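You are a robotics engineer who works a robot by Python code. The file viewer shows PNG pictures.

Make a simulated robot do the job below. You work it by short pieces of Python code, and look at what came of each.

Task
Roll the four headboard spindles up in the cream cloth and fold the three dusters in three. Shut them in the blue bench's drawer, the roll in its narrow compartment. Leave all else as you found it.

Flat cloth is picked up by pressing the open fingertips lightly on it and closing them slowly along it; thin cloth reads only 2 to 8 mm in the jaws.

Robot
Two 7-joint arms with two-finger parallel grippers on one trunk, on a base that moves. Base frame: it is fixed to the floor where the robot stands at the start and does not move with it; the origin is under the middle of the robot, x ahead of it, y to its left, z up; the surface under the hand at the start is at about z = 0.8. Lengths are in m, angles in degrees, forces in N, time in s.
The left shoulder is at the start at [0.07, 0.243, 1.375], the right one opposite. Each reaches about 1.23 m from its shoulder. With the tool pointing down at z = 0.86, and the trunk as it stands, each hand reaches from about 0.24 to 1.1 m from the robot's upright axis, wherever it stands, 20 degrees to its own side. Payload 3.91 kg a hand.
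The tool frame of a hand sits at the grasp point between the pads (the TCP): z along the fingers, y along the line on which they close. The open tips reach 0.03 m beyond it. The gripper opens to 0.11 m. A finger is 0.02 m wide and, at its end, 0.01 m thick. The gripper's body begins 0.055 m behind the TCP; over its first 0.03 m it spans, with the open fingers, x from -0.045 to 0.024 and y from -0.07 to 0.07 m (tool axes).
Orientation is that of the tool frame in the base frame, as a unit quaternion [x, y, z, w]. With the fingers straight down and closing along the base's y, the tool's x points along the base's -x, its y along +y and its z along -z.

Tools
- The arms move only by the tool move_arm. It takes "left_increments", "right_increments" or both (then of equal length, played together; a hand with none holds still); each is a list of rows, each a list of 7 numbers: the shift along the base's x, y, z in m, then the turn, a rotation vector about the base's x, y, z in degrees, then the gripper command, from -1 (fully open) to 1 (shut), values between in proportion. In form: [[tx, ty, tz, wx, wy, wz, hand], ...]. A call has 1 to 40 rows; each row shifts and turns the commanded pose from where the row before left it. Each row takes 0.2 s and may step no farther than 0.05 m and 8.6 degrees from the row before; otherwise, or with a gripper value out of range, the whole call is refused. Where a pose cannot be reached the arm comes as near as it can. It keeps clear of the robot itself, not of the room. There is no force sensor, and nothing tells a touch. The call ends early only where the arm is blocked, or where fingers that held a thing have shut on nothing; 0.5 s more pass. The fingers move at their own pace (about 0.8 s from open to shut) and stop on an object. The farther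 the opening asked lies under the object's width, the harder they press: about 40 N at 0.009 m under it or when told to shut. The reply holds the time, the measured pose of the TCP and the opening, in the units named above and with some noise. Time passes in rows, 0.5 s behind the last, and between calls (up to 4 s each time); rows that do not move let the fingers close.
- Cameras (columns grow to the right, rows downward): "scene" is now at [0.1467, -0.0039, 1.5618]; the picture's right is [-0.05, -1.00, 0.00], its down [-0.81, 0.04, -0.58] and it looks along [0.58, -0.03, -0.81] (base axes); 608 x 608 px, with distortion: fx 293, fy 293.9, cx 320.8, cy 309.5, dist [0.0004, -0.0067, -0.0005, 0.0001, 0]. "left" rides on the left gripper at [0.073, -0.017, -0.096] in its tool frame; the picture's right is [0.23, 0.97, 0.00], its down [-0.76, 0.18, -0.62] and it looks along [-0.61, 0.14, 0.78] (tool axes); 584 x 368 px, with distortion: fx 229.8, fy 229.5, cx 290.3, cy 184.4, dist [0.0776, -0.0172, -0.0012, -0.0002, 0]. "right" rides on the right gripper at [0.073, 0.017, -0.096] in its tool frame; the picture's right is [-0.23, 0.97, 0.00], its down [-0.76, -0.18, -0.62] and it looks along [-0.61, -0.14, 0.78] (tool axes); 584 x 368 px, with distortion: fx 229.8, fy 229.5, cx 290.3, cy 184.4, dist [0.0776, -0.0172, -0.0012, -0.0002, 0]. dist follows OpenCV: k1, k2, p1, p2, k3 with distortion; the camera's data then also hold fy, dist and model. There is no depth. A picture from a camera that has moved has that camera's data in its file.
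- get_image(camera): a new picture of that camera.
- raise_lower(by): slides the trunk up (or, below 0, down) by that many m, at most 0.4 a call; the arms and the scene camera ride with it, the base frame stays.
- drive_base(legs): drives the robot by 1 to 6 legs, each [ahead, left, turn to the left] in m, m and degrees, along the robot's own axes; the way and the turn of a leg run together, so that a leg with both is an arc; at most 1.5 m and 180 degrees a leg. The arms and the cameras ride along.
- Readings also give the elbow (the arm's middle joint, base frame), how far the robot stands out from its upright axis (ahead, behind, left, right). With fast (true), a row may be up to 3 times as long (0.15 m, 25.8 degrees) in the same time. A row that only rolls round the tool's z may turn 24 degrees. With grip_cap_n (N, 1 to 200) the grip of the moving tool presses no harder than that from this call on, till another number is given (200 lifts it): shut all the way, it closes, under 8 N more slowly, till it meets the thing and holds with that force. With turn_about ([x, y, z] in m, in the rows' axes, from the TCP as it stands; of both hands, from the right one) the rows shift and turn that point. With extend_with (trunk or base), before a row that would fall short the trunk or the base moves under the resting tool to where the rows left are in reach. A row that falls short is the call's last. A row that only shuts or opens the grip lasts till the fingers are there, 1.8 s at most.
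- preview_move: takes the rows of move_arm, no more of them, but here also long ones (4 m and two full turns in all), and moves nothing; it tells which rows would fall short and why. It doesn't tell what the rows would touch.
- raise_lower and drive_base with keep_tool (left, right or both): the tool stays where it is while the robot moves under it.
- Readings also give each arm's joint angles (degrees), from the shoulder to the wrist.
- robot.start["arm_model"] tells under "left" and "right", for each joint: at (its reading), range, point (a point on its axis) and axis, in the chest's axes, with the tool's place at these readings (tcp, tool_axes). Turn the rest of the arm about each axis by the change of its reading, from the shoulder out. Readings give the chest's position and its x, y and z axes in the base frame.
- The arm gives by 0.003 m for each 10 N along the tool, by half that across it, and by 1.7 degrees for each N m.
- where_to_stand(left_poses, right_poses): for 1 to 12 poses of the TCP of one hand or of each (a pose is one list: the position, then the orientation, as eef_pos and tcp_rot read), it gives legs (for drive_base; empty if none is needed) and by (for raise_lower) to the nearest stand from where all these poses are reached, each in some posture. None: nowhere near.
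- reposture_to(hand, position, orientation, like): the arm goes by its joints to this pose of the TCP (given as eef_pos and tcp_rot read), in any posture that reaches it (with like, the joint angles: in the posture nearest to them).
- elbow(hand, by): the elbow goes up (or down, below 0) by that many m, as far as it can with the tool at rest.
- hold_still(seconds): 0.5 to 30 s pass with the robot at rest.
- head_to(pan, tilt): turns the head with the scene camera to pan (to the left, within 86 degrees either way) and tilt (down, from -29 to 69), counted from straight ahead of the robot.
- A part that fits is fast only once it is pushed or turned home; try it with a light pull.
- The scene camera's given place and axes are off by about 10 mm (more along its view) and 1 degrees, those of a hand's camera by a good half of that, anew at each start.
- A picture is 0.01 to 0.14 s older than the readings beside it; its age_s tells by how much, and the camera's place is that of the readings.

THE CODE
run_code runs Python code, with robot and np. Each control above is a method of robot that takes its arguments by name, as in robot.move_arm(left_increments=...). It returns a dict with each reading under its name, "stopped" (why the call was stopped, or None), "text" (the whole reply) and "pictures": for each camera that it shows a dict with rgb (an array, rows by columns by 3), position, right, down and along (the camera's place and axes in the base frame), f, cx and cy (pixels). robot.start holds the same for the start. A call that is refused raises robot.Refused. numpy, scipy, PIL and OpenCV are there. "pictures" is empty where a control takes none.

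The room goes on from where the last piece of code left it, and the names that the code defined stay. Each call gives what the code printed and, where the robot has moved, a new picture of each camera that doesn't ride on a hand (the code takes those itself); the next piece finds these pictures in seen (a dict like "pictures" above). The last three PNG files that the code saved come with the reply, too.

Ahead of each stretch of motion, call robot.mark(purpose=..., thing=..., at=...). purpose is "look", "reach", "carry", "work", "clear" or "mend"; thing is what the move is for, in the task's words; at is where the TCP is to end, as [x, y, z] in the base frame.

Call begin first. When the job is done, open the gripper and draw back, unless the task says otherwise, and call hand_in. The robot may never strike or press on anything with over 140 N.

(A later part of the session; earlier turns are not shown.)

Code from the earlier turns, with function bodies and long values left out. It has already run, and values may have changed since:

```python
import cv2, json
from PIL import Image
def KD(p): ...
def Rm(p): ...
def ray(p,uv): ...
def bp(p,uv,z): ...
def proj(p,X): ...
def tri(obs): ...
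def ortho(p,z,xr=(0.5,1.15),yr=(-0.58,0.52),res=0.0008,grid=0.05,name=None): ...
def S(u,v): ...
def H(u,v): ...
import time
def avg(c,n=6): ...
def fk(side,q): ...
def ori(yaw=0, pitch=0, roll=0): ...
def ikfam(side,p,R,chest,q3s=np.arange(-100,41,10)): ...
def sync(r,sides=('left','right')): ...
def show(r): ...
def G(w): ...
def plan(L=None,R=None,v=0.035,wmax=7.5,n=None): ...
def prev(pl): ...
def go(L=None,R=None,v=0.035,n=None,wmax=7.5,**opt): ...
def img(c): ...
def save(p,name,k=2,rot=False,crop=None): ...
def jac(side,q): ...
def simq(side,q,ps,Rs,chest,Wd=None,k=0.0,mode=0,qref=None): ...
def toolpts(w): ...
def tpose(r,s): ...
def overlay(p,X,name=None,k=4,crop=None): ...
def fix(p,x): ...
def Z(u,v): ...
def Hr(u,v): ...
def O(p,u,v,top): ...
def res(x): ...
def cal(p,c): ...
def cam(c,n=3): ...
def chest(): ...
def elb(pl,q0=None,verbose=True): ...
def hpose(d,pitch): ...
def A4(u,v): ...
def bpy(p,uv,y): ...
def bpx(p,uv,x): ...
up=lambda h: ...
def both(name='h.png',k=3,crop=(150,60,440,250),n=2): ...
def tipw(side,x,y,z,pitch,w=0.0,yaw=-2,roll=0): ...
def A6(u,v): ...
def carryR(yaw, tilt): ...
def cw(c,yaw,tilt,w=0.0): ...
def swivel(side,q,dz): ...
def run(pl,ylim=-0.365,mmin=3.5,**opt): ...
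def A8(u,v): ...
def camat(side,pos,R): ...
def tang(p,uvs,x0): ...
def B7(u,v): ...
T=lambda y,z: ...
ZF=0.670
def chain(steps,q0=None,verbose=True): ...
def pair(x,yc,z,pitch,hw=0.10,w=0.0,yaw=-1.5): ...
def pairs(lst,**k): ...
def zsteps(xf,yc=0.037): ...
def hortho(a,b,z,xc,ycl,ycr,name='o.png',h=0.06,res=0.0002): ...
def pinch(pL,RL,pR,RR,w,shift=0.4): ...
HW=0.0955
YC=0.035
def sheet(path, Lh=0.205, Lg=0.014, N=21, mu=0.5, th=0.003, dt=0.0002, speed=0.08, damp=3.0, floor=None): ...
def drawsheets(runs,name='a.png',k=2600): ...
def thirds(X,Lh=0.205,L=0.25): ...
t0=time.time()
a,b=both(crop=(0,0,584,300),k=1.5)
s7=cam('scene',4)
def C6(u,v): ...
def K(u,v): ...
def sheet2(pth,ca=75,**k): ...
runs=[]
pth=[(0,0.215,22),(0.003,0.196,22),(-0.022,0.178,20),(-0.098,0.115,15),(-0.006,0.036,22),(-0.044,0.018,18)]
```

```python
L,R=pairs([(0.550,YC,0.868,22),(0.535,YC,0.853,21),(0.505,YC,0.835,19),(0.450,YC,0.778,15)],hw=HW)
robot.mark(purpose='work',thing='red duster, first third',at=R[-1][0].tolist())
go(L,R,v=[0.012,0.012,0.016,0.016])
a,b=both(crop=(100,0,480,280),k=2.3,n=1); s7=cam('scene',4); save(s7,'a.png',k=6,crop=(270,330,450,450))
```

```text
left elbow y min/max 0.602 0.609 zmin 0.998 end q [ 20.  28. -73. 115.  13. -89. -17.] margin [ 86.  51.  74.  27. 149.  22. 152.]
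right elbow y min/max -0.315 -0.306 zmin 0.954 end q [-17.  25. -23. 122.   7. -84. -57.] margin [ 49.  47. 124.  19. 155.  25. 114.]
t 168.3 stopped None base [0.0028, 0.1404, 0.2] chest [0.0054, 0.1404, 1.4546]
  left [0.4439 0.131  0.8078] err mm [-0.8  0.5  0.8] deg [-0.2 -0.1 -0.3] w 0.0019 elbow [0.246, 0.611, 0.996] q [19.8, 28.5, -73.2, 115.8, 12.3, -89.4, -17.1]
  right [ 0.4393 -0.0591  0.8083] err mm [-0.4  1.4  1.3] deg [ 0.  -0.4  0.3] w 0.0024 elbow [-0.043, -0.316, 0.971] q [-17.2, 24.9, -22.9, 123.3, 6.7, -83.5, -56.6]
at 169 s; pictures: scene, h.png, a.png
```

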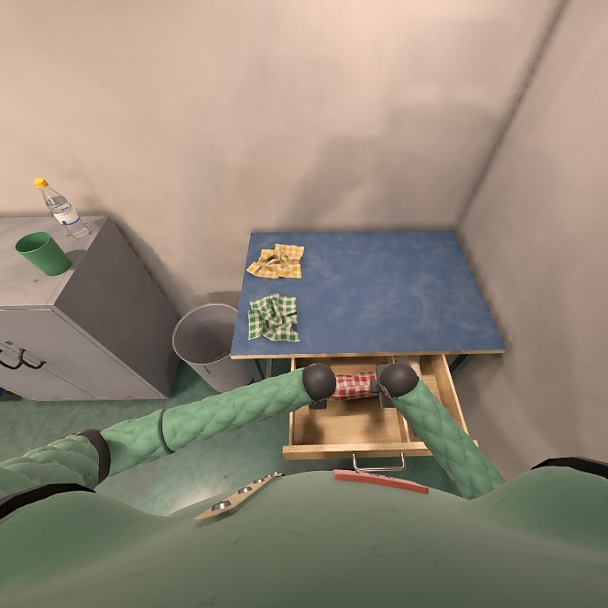

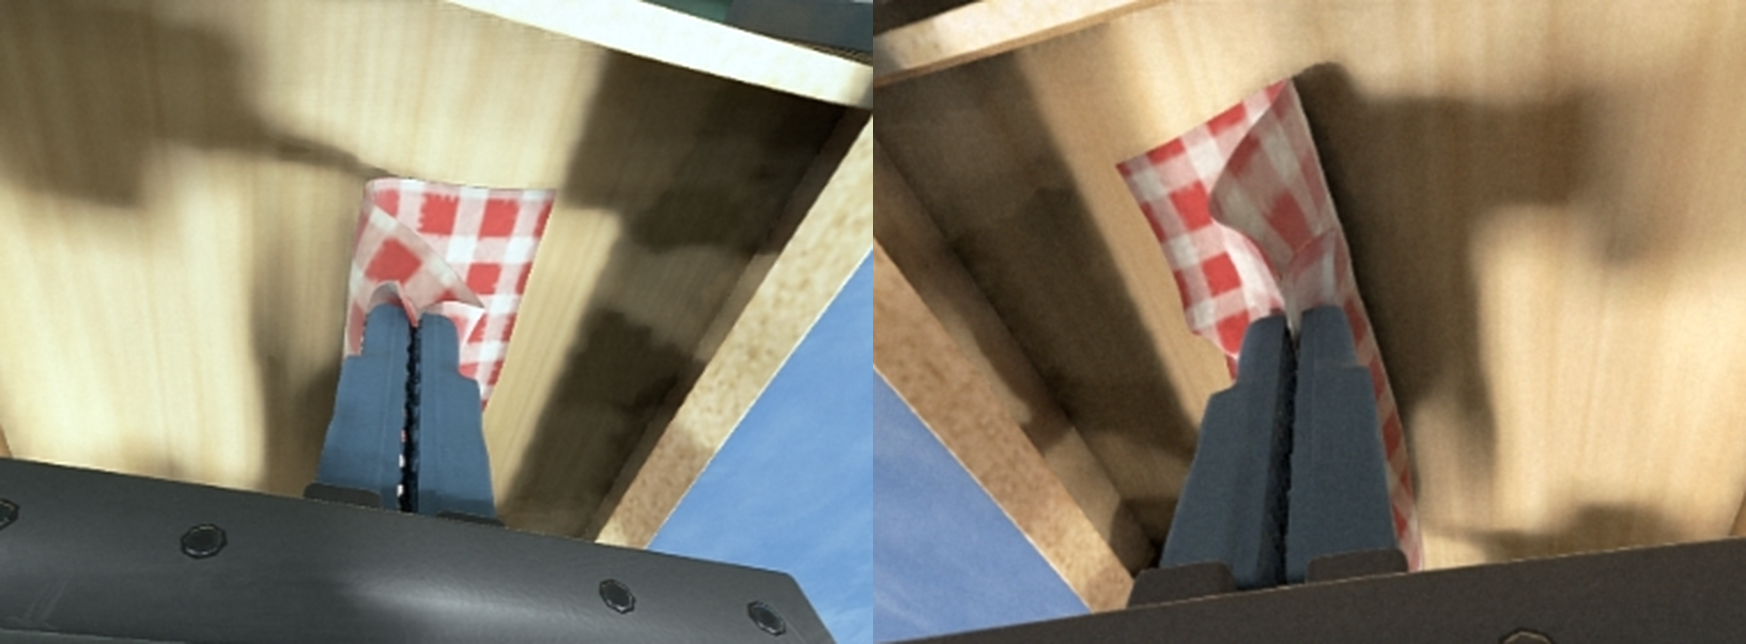

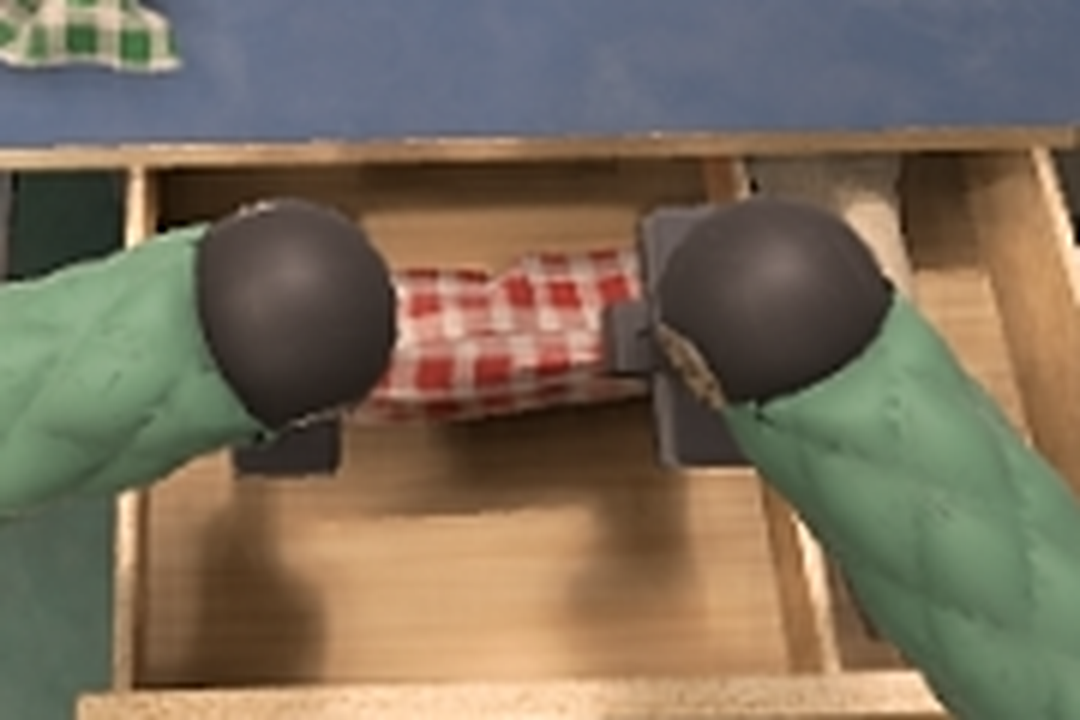

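```python
a,b=cam('left',3),cam('right',3); s7=cam('scene',8)
def dortho(ps,z,name,xr=(0.40,0.60),yr=(-0.14,0.19),res=0.0004):
    Image.fromarray(np.vstack([ortho(p,z,xr=xr,yr=yr,res=res,grid=0.02) for p in ps])).save(name)
dortho([a,b,s7],ZF+0.001,'o.png')
```

```text
at 169 s; pictures: o.png
```

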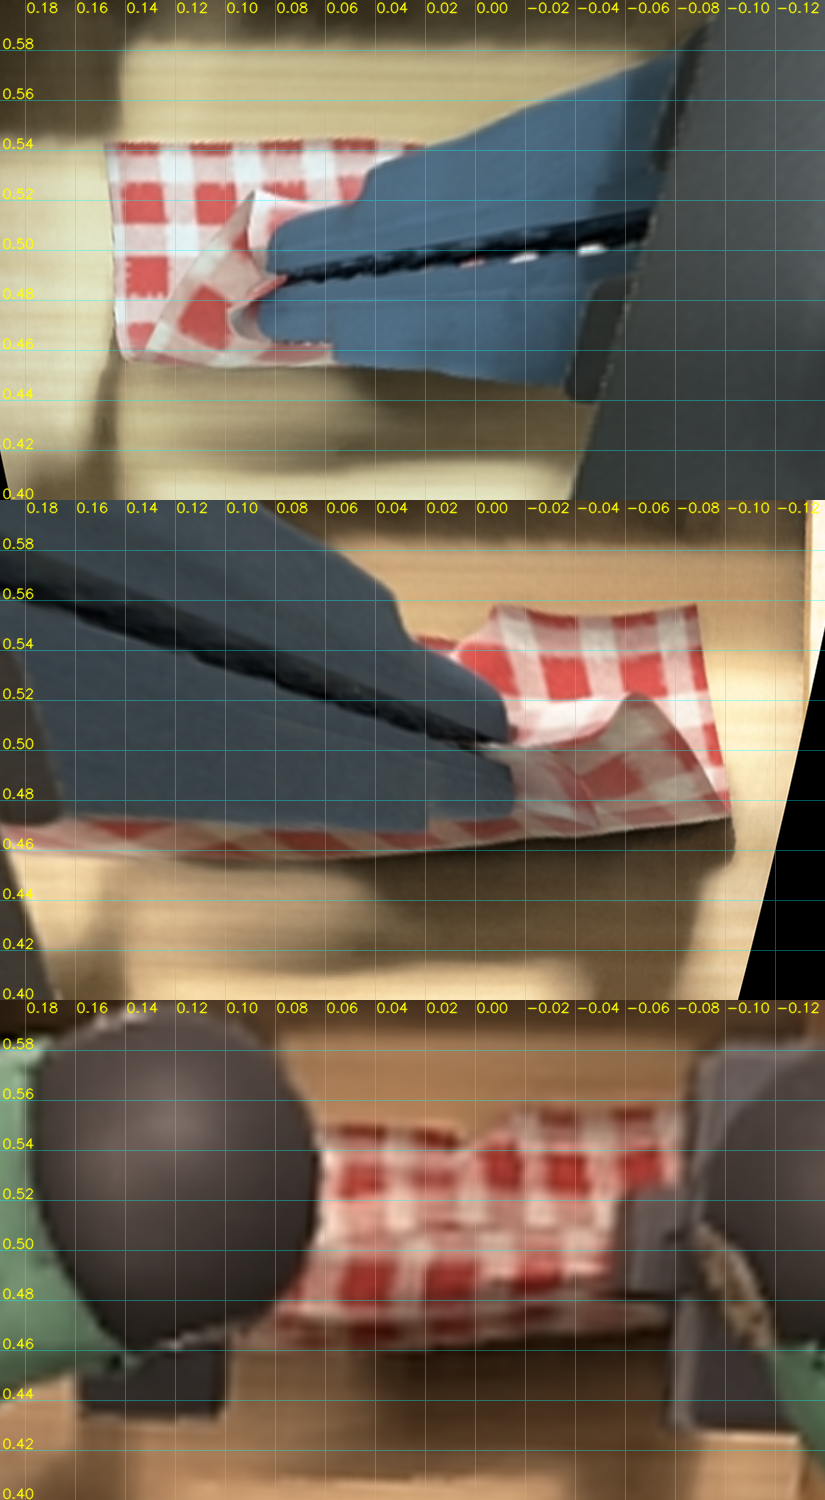

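```python
def pr(xl,xr,z,pitch,w=0.0,yc=None,hw=None,zr=None):
    yc=YC if yc is None else yc; hw=HW if hw is None else hw
    yaw=np.degrees(np.arctan2(xr-xl,2*hw))
    return tipw('left',xl,yc+hw,z,pitch,w,yaw),tipw('right',xr,yc-hw,z if zr is None else zr,pitch,w,yaw)
def prs(lst,**k):
    P_=[pr(*a,**k) for a in lst]; return [p[0] for p in P_],[p[1] for p in P_]
L,R=prs([(0.468,0.471,0.762,17),(0.505,0.513,0.730,21),(0.531,0.541,0.704,24)],yc=0.033)
robot.mark(purpose='work',thing='red duster, second third',at=R[-1][0].tolist())
go(L,R,v=0.016)
a,b=both(crop=(150,0,430,230),k=3.1,n=1); s7=cam('scene',4); dortho([s7],ZF+0.008,'o.png')
```

```text
left elbow y min/max 0.584 0.605 zmin 0.989 end q [ 20.  25. -73. 102.   4. -76. -14.] margin [ 86.  48.  74.  31. 152.  27. 156.]
right elbow y min/max -0.316 -0.300 zmin 0.953 end q [-10.  23. -25. 108.   4. -68. -61.] margin [ 51.  46. 122.  24. 157.  33. 111.]
t 170.8 stopped None base [0.0027, 0.1404, 0.2] chest [0.0073, 0.1403, 1.4549]
  left [0.5192 0.1283 0.732 ] err mm [ 0.4 -0.2  0.6] deg [ 0.1  0.1 -0.4] w 0.0019 elbow [0.255, 0.588, 0.989] q [20.4, 25.9, -73.3, 102.9, 3.7, -76.9, -13.4]
  right [ 0.5293 -0.0617  0.732 ] err mm [0.5 0.8 0.6] deg [ 0.  -0.1  0.2] w 0.0024 elbow [0.011, -0.302, 0.956] q [-10.7, 23.5, -25.2, 109.0, 3.2, -67.7, -60.4]
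at 171 s; pictures: scene, h.png, o.png
```

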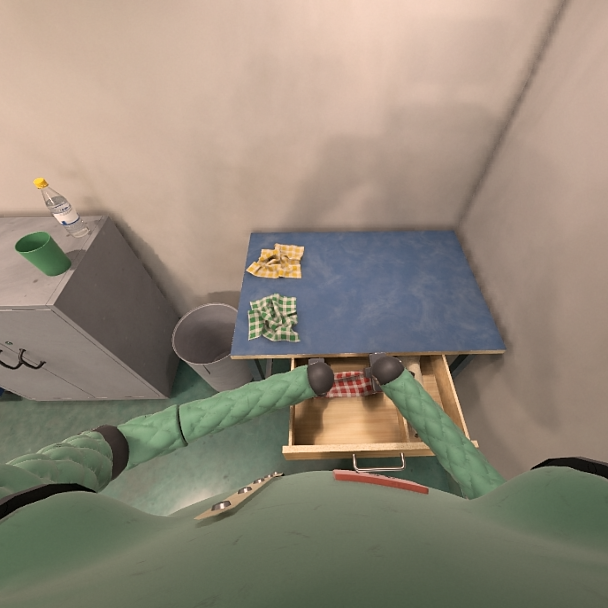

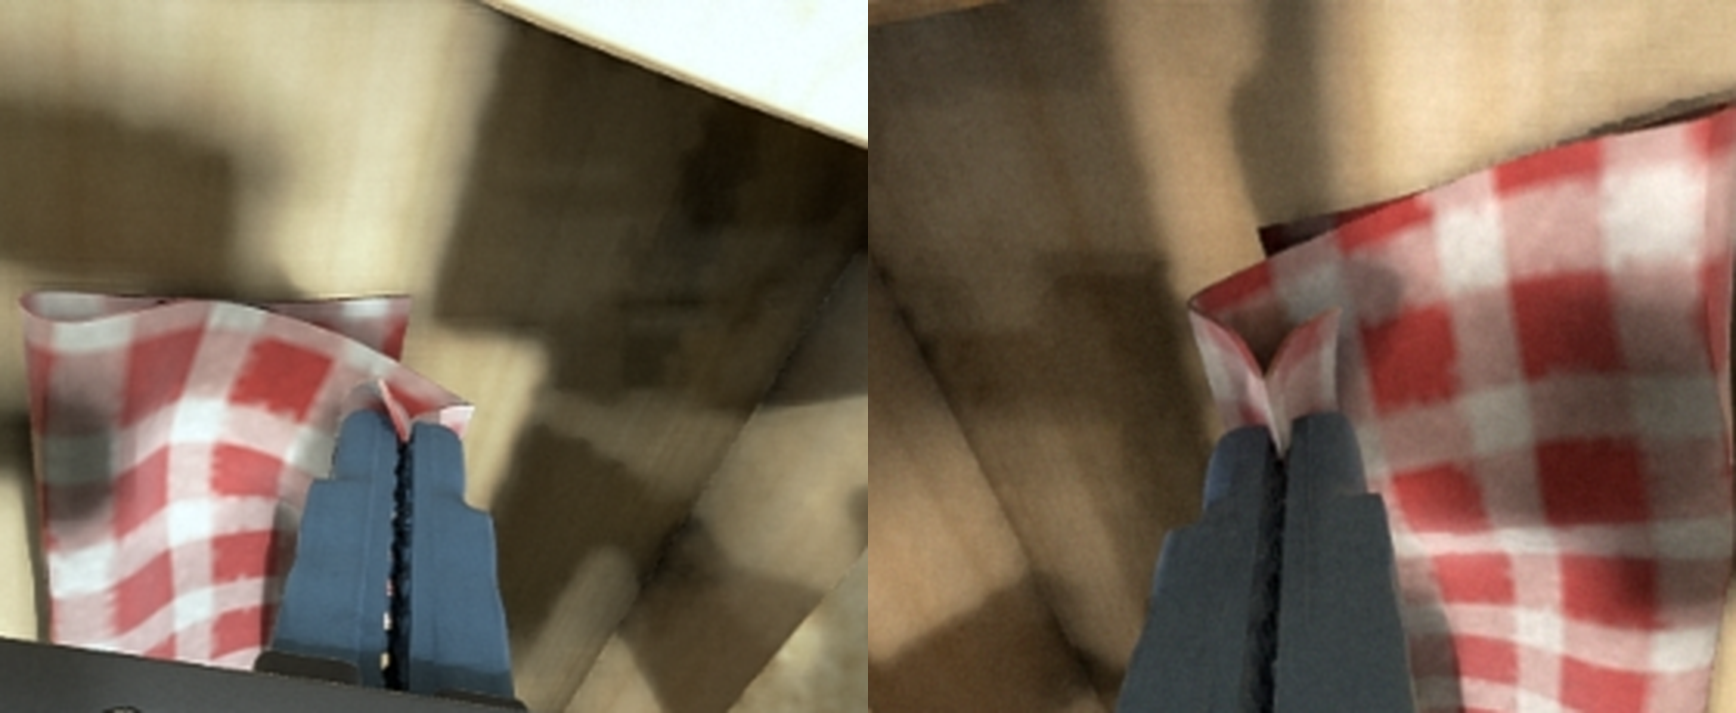

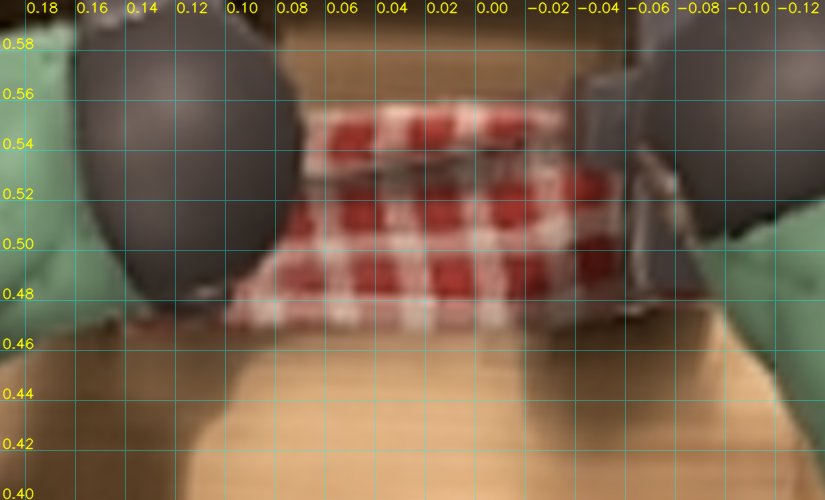

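```python
L,R=prs([(0.523,0.532,0.692,20),(0.513,0.521,0.686,14)],yc=0.033)
robot.mark(purpose='work',thing='red duster, last third',at=R[-1][0].tolist())
go(L,R,v=0.008)
a0,b0=both('a.png',crop=(130,0,460,230),k=2.6,n=1)
L,R=prs([(0.494,0.502,0.688,10,0.04),(0.485,0.493,0.70,10,0.045),(0.482,0.490,0.745,10,0.045)],yc=0.033)
robot.mark(purpose='clear',thing='red duster',at=R[-1][0].tolist())
go(L,R,n=[4,2,2])
a,b=both(crop=(130,0,460,230),k=2.6,n=2); s7=cam('scene',4); dortho([a,b,s7],ZF+0.008,'o.png')
```

```text
left elbow y min/max 0.578 0.583 zmin 0.989 end q [ 21.  25. -72. 100.  15. -78. -17.] margin [ 86.  48.  74.  43. 149.  37. 155.]
right elbow y min/max -0.299 -0.296 zmin 0.951 end q [ -8.  23. -26. 106.  10. -76. -62.] margin [ 56.  46. 121.  37. 154.  39. 110.]
t 172.1 stopped None base [0.0027, 0.1404, 0.2] chest [0.0073, 0.1404, 1.4545]
  left [0.5054 0.1289 0.7157] err mm [-0.3  0.4  0.6] deg [-0.  -0.1 -0.1] w 0.0019 elbow [0.258, 0.582, 0.987] q [20.7, 25.2, -72.0, 101.0, 13.8, -79.0, -17.1]
  right [ 0.5138 -0.0614  0.7165] err mm [0.1 1.1 1.4] deg [ 0.1 -0.5  0.3] w 0.0024 elbow [0.022, -0.296, 0.952] q [-9.3, 22.8, -25.0, 107.2, 8.9, -75.7, -62.4]
left elbow y min/max 0.578 0.592 zmin 0.988 end q [ 21.  26. -71. 108.  19. -87. -17.] margin [ 86.  48.  75.  36. 145.  28. 154.]
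right elbow y min/max -0.308 -0.294 zmin 0.950 end q [-10.  24. -24. 114.  12. -86. -62.] margin [ 56.  45. 122.  30. 152.  29. 109.]
t 175.0 stopped None base [0.0027, 0.1404, 0.2] chest [0.0069, 0.1403, 1.4546]
  left [0.4764 0.1276 0.7747] err mm [-0.4 -0.9  0.2] deg [-0.  -0.1 -0.1] w 0.0459 elbow [0.257, 0.594, 0.992] q [20.7, 26.5, -70.8, 109.0, 18.3, -87.1, -16.8]
  right [ 0.4852 -0.0622  0.7749] err mm [0.4 0.3 0.4] deg [0.2 0.1 0.2] w 0.0454 elbow [0.013, -0.31, 0.958] q [-10.5, 24.3, -24.0, 115.3, 12.2, -86.0, -61.7]
at 175 s; pictures: scene, a.png, h.png, o.png
```

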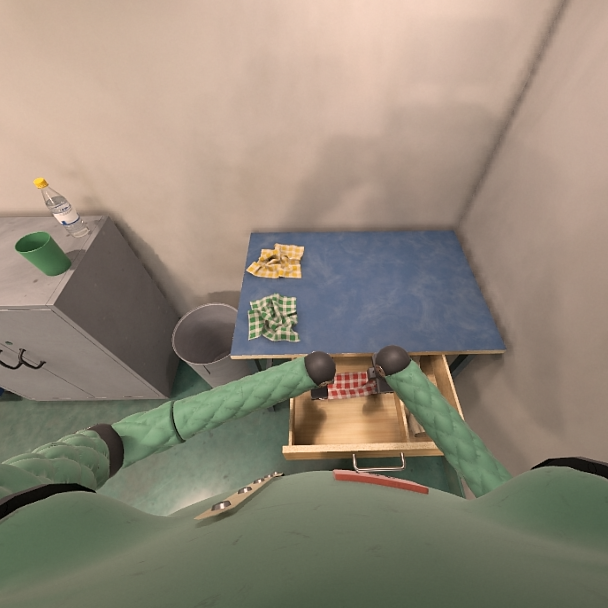

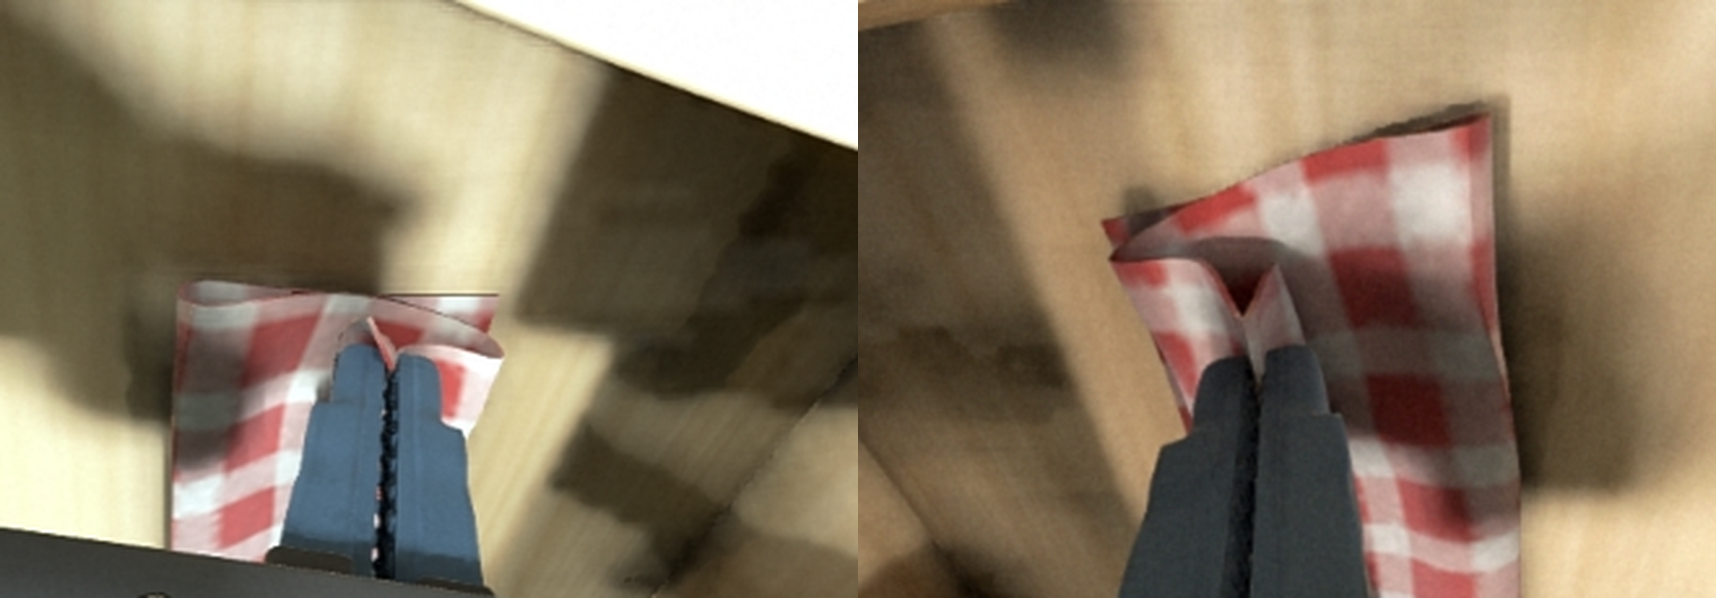

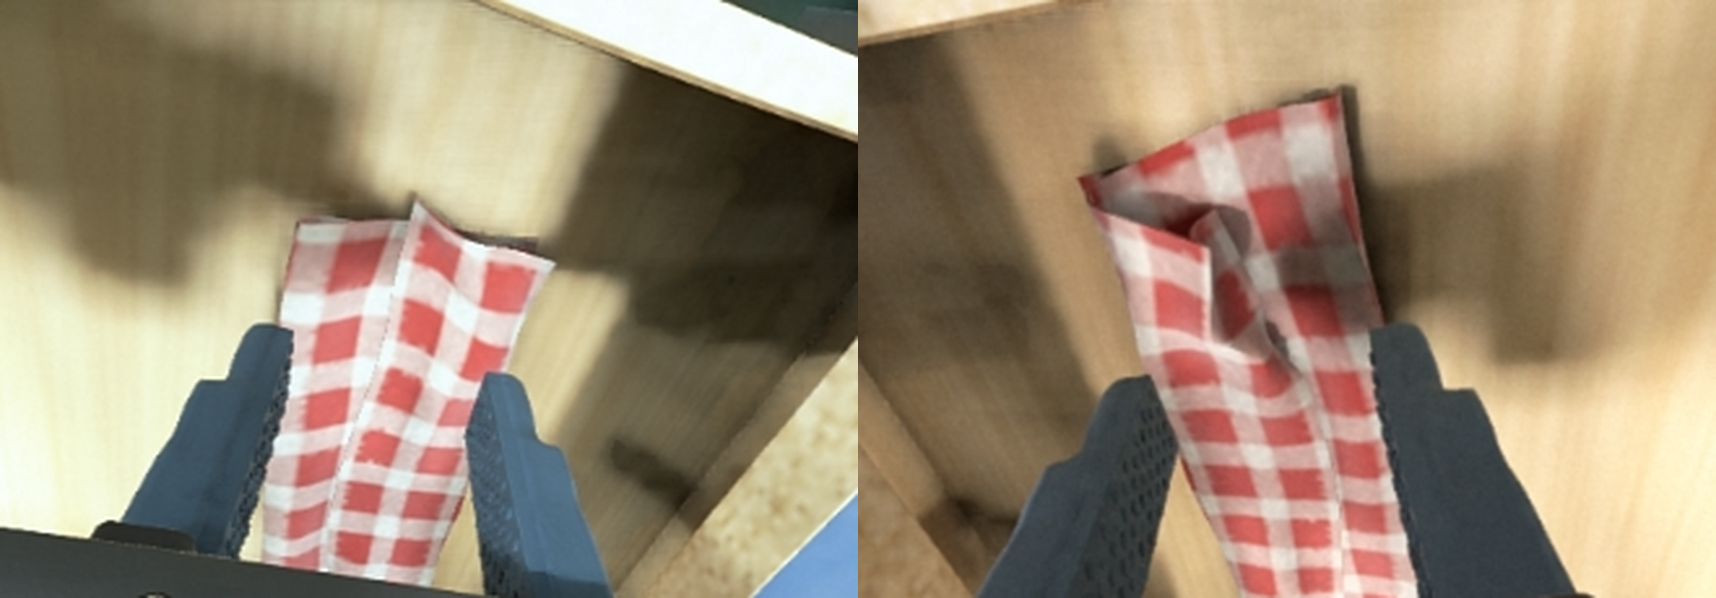

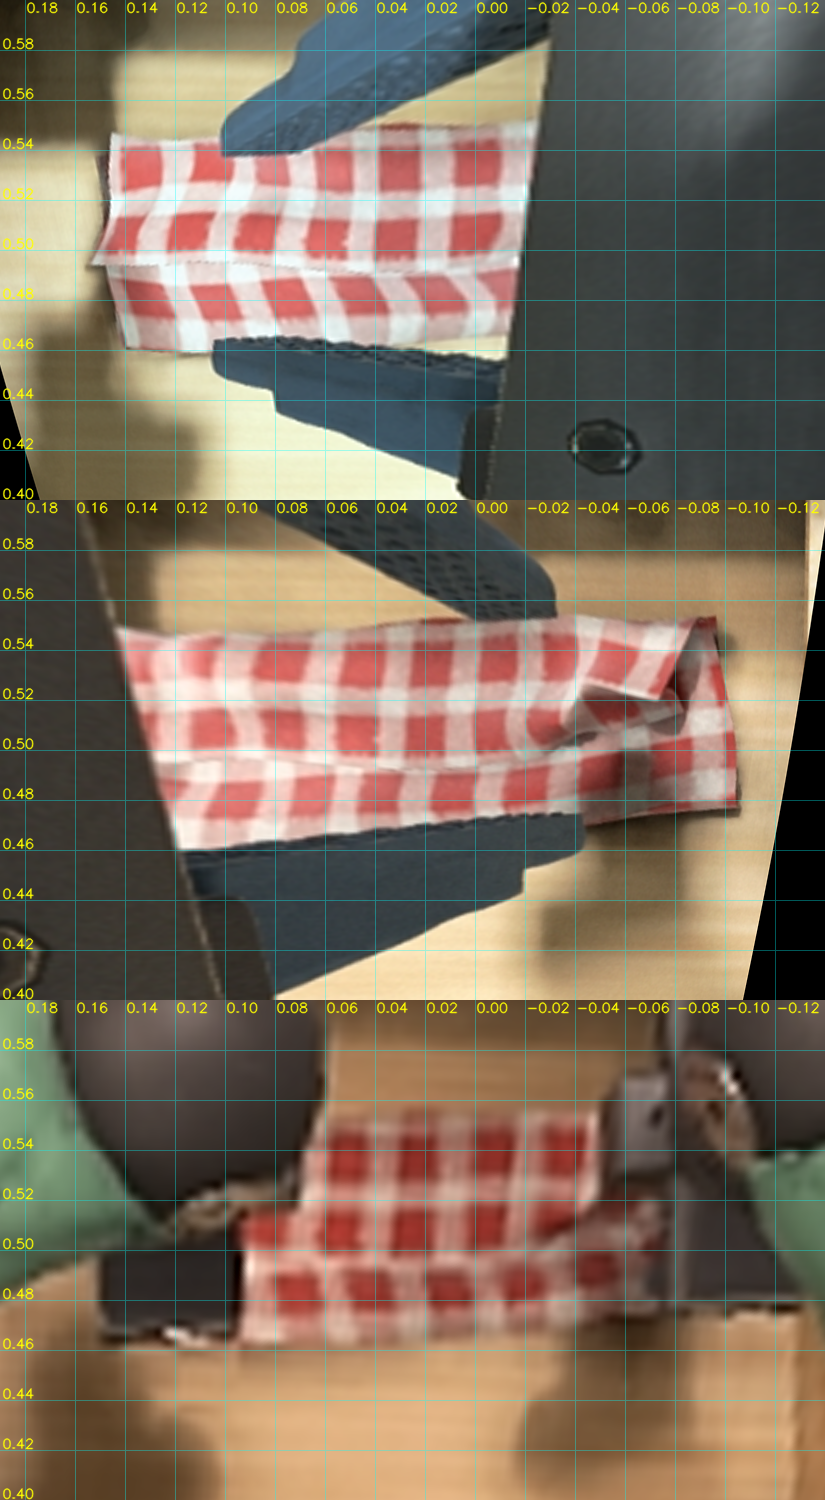

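```python
def fing(side,x,y,z,pitch=30,w=0.03,yaw=0):
    d=w/2+0.008; a=np.radians(pitch)
    return tipw(side,x+d*np.cos(a),y,z+d*np.sin(a),pitch,w,yaw)
robot.mark(purpose='work',thing='red duster, top layer',at=fing('right',0.51,-0.045,0.673)[0].tolist())
go(L=[fing('left',0.503,0.115,0.695),fing('left',0.503,0.115,0.6735)],R=[fing('right',0.509,-0.045,0.695),fing('right',0.509,-0.045,0.6735)],v=[0.02,0.008])
a,b=both(crop=(130,0,460,230),k=2.6,n=2)
```

```text
left elbow y min/max 0.575 0.586 zmin 0.983 end q [ 20.  25. -76. 100.  -4. -74. -11.] margin [ 86.  48.  71.  38. 152.  32. 156.]
right elbow y min/max -0.299 -0.279 zmin 0.950 end q [-13.  21. -25. 106.  -4. -60. -56.] margin [ 52.  44. 122.  32. 157.  37. 112.]
t 177.2 stopped None base [0.0027, 0.1404, 0.2] chest [0.0062, 0.1404, 1.455]
  left [0.5081 0.1148 0.7116] err mm [ 0.2 -0.2  0.6] deg [ 0.   0.2 -0.3] w 0.0302 elbow [0.248, 0.578, 0.982] q [19.7, 24.8, -76.5, 100.7, -4.6, -74.2, -11.4]
  right [ 0.5132 -0.0447  0.7117] err mm [-0.7  0.3  0.7] deg [-0.  -0.1 -0.2] w 0.0305 elbow [-0.02, -0.282, 0.953] q [-13.9, 21.2, -25.5, 107.7, -4.7, -59.9, -54.9]
at 177 s; pictures: scene, h.png
```

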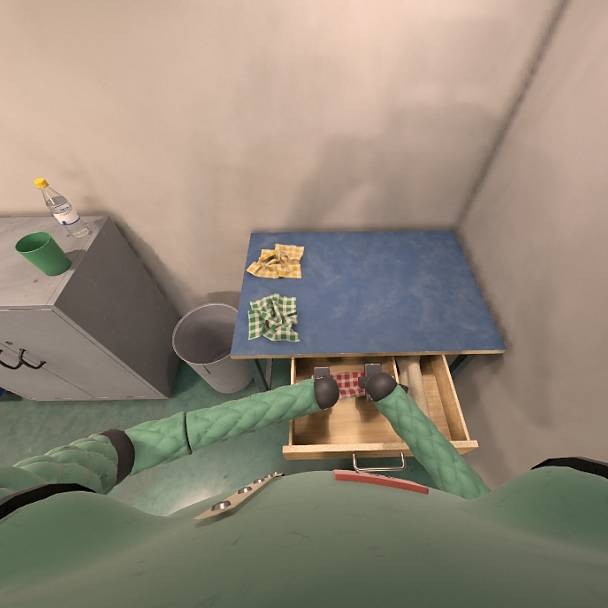

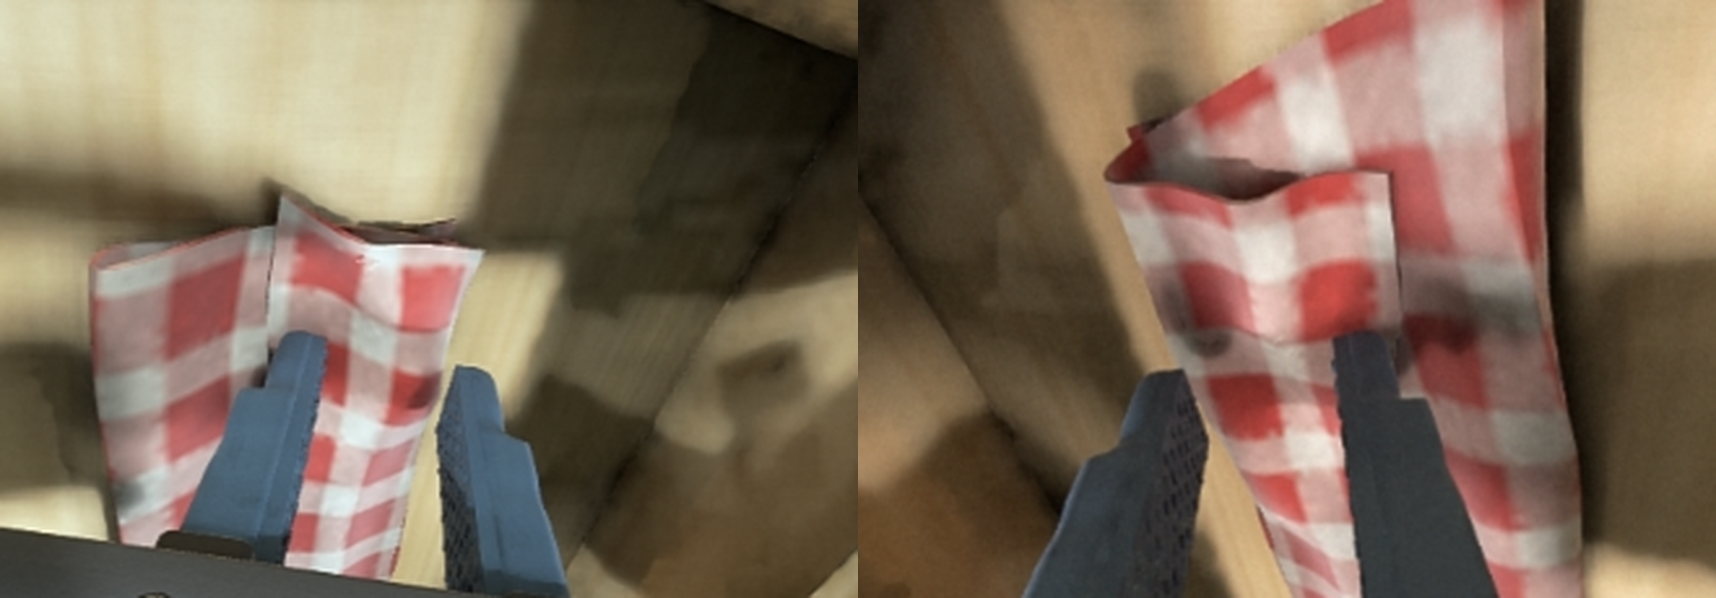

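```python
go(L=[fing('left',0.503,0.115,0.6718),fing('left',0.477,0.115,0.6718)],R=[fing('right',0.509,-0.045,0.6718),fing('right',0.487,-0.045,0.6718)],n=[1,4])
a,b=both(crop=(130,0,460,230),k=2.6,n=2); dortho([a,b],ZF+0.005,'o.png')
```

```text
left elbow y min/max 0.574 0.579 zmin 0.981 end q [ 18.  25. -77. 101.  -6. -74. -10.] margin [ 84.  48.  70.  43. 158.  41. 161.]
right elbow y min/max -0.285 -0.281 zmin 0.951 end q [-15.  21. -26. 108.  -5. -59. -55.] margin [ 51.  44. 121.  36. 159.  55. 117.]
t 178.8 stopped None base [0.0028, 0.1404, 0.2] chest [0.0058, 0.1404, 1.455]
  left [0.482  0.1147 0.7104] err mm [ 0.1 -0.3  1.1] deg [ 0.1  0.2 -0.3] w 0.03 elbow [0.234, 0.582, 0.979] q [18.1, 25.3, -77.1, 102.3, -6.4, -75.1, -10.4]
  right [ 0.4915 -0.0448  0.7104] err mm [-0.4  0.2  1.1] deg [-0.  -0.1 -0.2] w 0.0302 elbow [-0.038, -0.286, 0.958] q [-16.0, 21.7, -25.6, 109.1, -5.8, -59.3, -54.1]
at 179 s; pictures: scene, h.png, o.png
```

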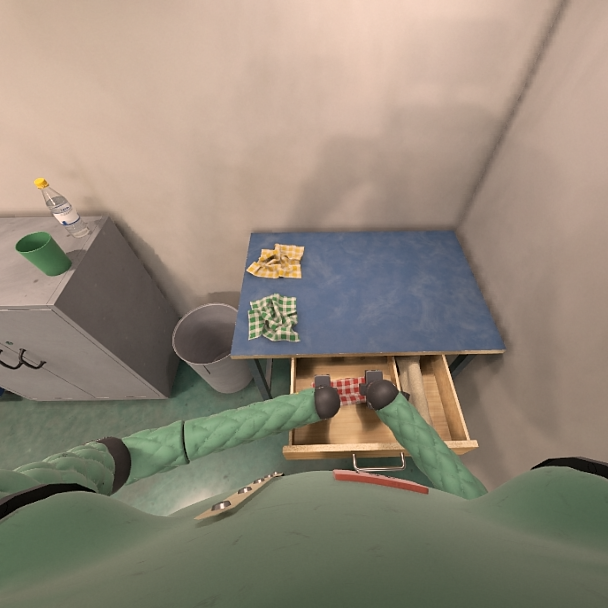

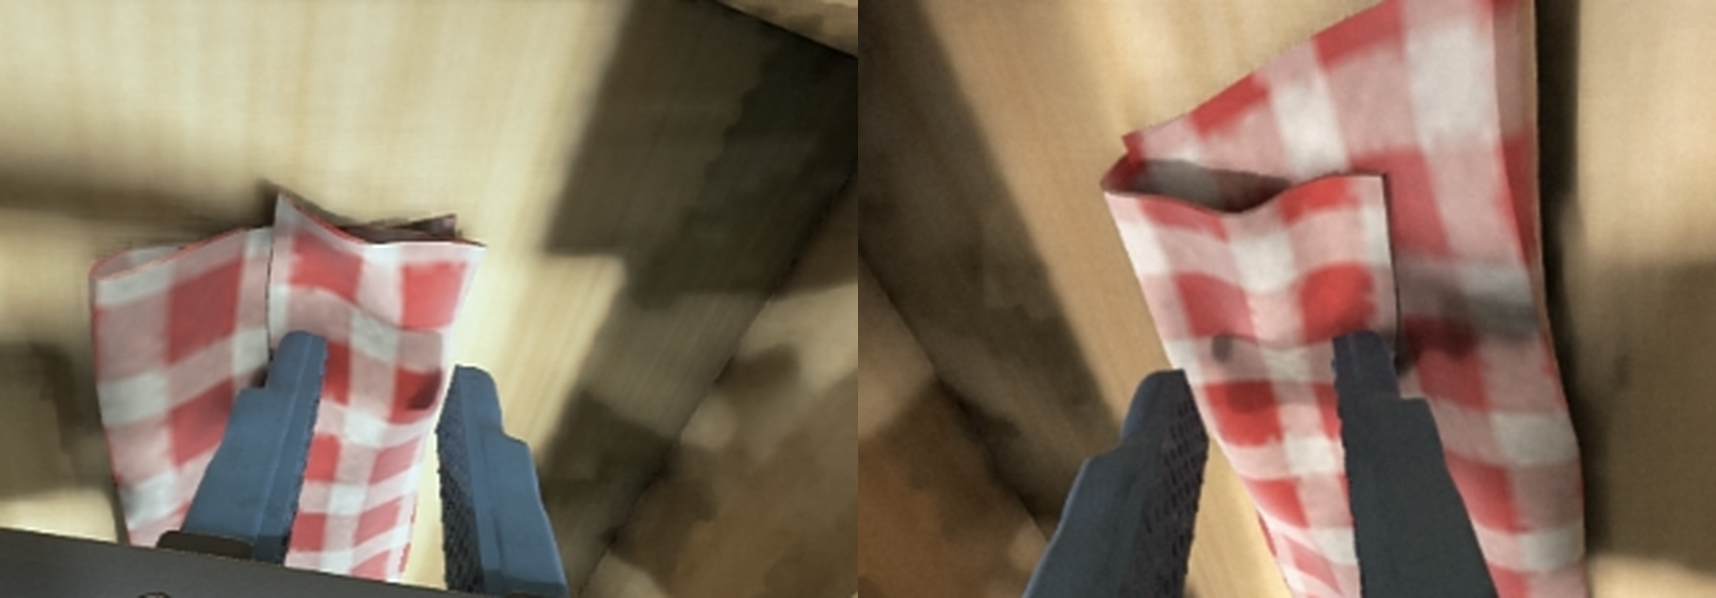

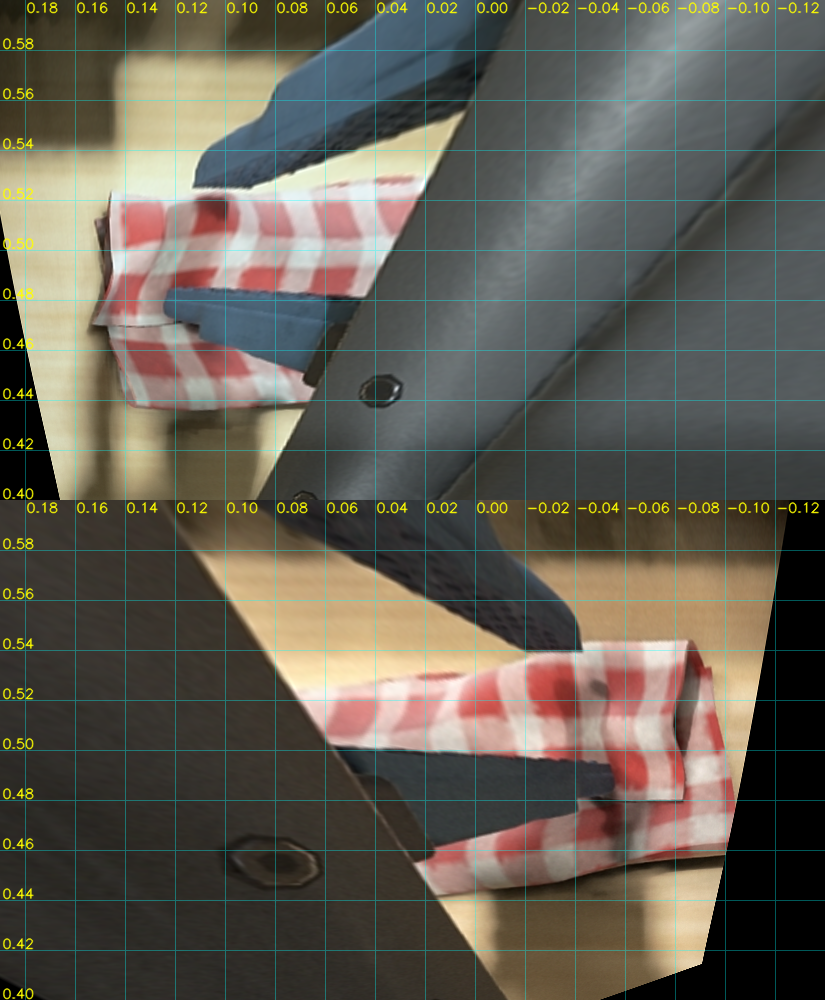

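```python
robot.mark(purpose='mend',thing="red duster's near fold",at=[0.463,-0.068,0.702])
go(L=[fing('left',0.475,0.115,0.688,24),tipw('left',0.452,0.116,0.690,0,0.034,2)],R=[fing('right',0.485,-0.048,0.688,24),tipw('right',0.463,-0.068,0.690,0,0.034,5)],v=0.015)
a,b=both(crop=(130,0,460,230),k=2.6,n=3)
Image.fromarray(np.hstack([ortho(a,ZF+0.004,xr=(0.41,0.56),yr=(0.05,0.17),res=0.0002,grid=0.01),ortho(b,ZF+0.004,xr=(0.41,0.56),yr=(-0.12,0.0),res=0.0002,grid=0.01)])).save('o.png')
```

```text
left elbow y min/max 0.568 0.580 zmin 0.983 end q [ 20.  24. -71. 101.  27. -85. -20.] margin [ 85.  47.  71.  41. 137.  30. 152.]
right elbow y min/max -0.311 -0.290 zmin 0.955 end q [ -8.  24. -26. 107.  18. -89. -65.] margin [ 52.  45. 121.  35. 146.  26. 107.]
t 181.2 stopped None base [0.0028, 0.1404, 0.2] chest [0.007, 0.1399, 1.4548]
  left [0.4519 0.115  0.7202] err mm [-0.1 -1.   0.2] deg [-0.   0.2 -0.1] w 0.0343 elbow [0.253, 0.572, 0.981] q [19.8, 24.0, -71.2, 101.9, 26.4, -85.9, -19.4]
  right [ 0.4632 -0.0681  0.7206] err mm [ 0.2 -0.1  0.6] deg [-0.  -0.  -0.1] w 0.0335 elbow [0.023, -0.31, 0.957] q [-9.3, 24.4, -25.5, 108.7, 17.2, -88.9, -64.5]
at 181 s; pictures: scene, h.png, o.png
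```

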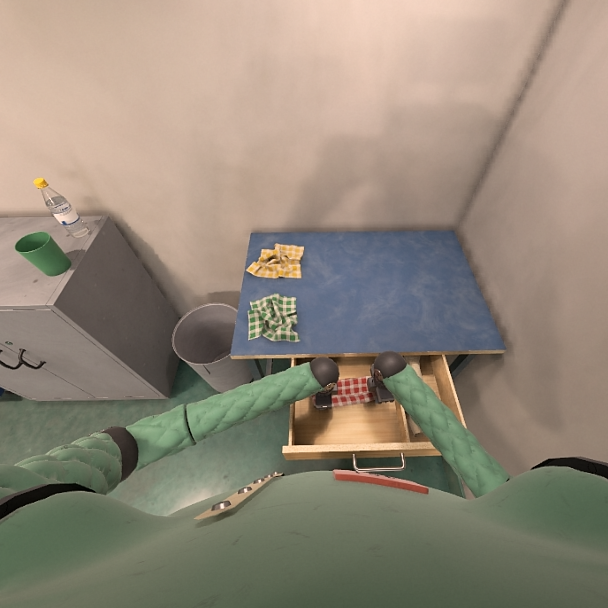

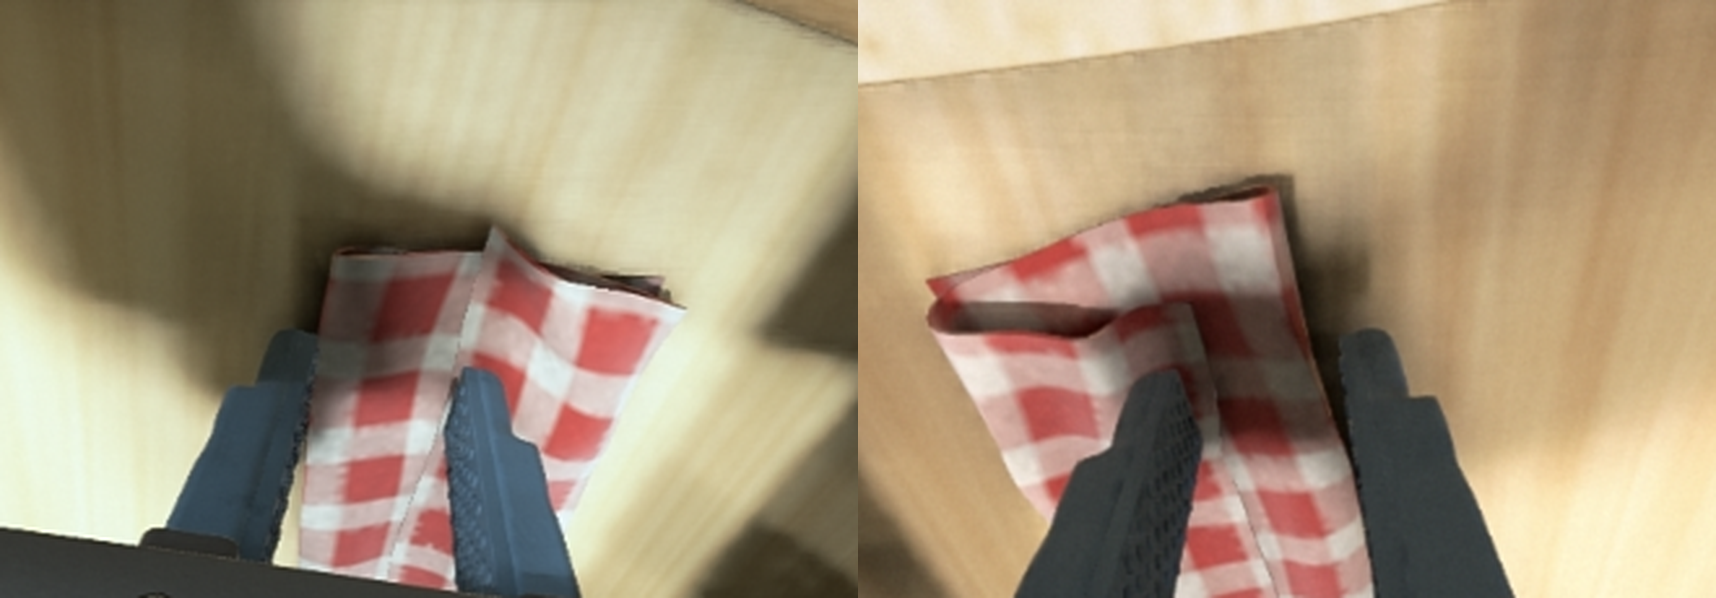

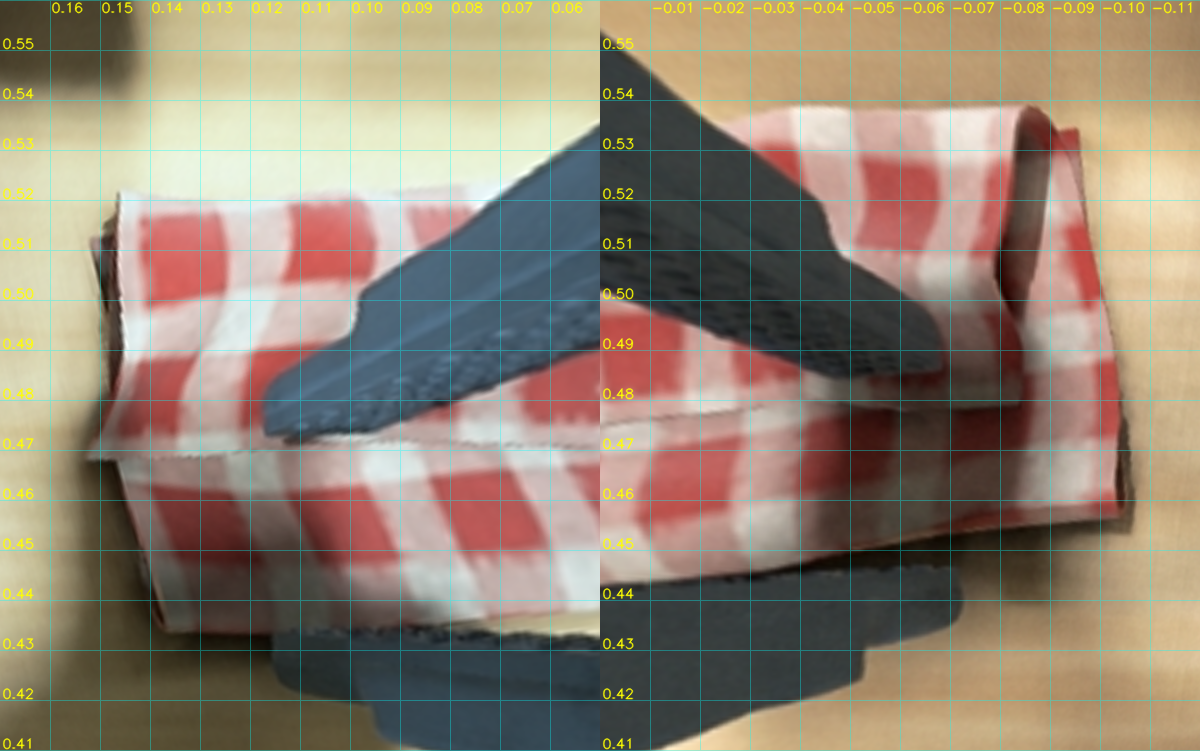

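```python
wl=0.034
a1=tipw('left',0.4505,0.115,0.6692,0.8,wl,1); b1=tipw('right',0.4592,-0.074,0.669,0.8,wl,5)
go(L=[(a1[0]+up(0.012),a1[1],wl)],R=[(b1[0]+up(0.012),b1[1],wl)],n=[1])
pinch(a1[0],a1[1],b1[0],b1[1],wl,shift=0.46)
a,b=both(crop=(130,0,460,230),k=2.6,n=2)
```

```text
left elbow y min/max 0.568 0.568 zmin 0.983 end q [ 20.  24. -72. 100.  26. -84. -20.] margin [ 86.  47.  75.  44. 138.  31. 152.]
right elbow y min/max -0.312 -0.312 zmin 0.958 end q [-10.  24. -26. 107.  17. -87. -65.] margin [ 56.  47. 121.  37. 147.  28. 107.]
t 181.8 stopped None base [0.0028, 0.1404, 0.2] chest [0.0065, 0.1396, 1.4548]
  left [0.45   0.1145 0.712 ] err mm [-0.1 -0.5  0.8] deg [ 0.   0.2 -0.1] w 0.0343 elbow [0.251, 0.571, 0.981] q [19.7, 23.9, -71.9, 101.3, 25.2, -84.7, -20.0]
  right [ 0.4587 -0.0745  0.711 ] err mm [-0.1 -0.5  0. ] deg [-0.  -0.1 -0.1] w 0.0335 elbow [0.016, -0.314, 0.96] q [-10.1, 24.9, -25.4, 108.2, 16.8, -86.6, -64.6]
left elbow y min/max 0.562 0.566 zmin 0.981 end q [ 20.  23. -71.  97.  27. -83. -22.] margin [ 85.  46.  75.  45. 137.  32. 150.]
right elbow y min/max -0.311 -0.305 zmin 0.954 end q [ -8.  24. -26. 104.  17. -86. -66.] margin [ 57.  47. 121.  38. 147.  29. 106.]
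t 184.4 stopped None base [0.0028, 0.1404, 0.2] chest [0.0061, 0.1401, 1.4548]
  left [0.4662 0.1142 0.7013] err mm [ 0.5 -1.1  2.1] deg [ 0.   0.2 -0. ] w 0.0 elbow [0.258, 0.565, 0.981] q [20.4, 23.2, -71.5, 98.6, 25.8, -83.4, -21.1]
  right [ 0.4744 -0.0718  0.7011] err mm [0.  0.8 2.1] deg [ 0.2 -0.3 -0.1] w 0.0022 elbow [0.03, -0.309, 0.956] q [-8.5, 24.3, -25.9, 105.7, 17.0, -85.5, -65.1]
at 185 s; pictures: scene, h.png
```

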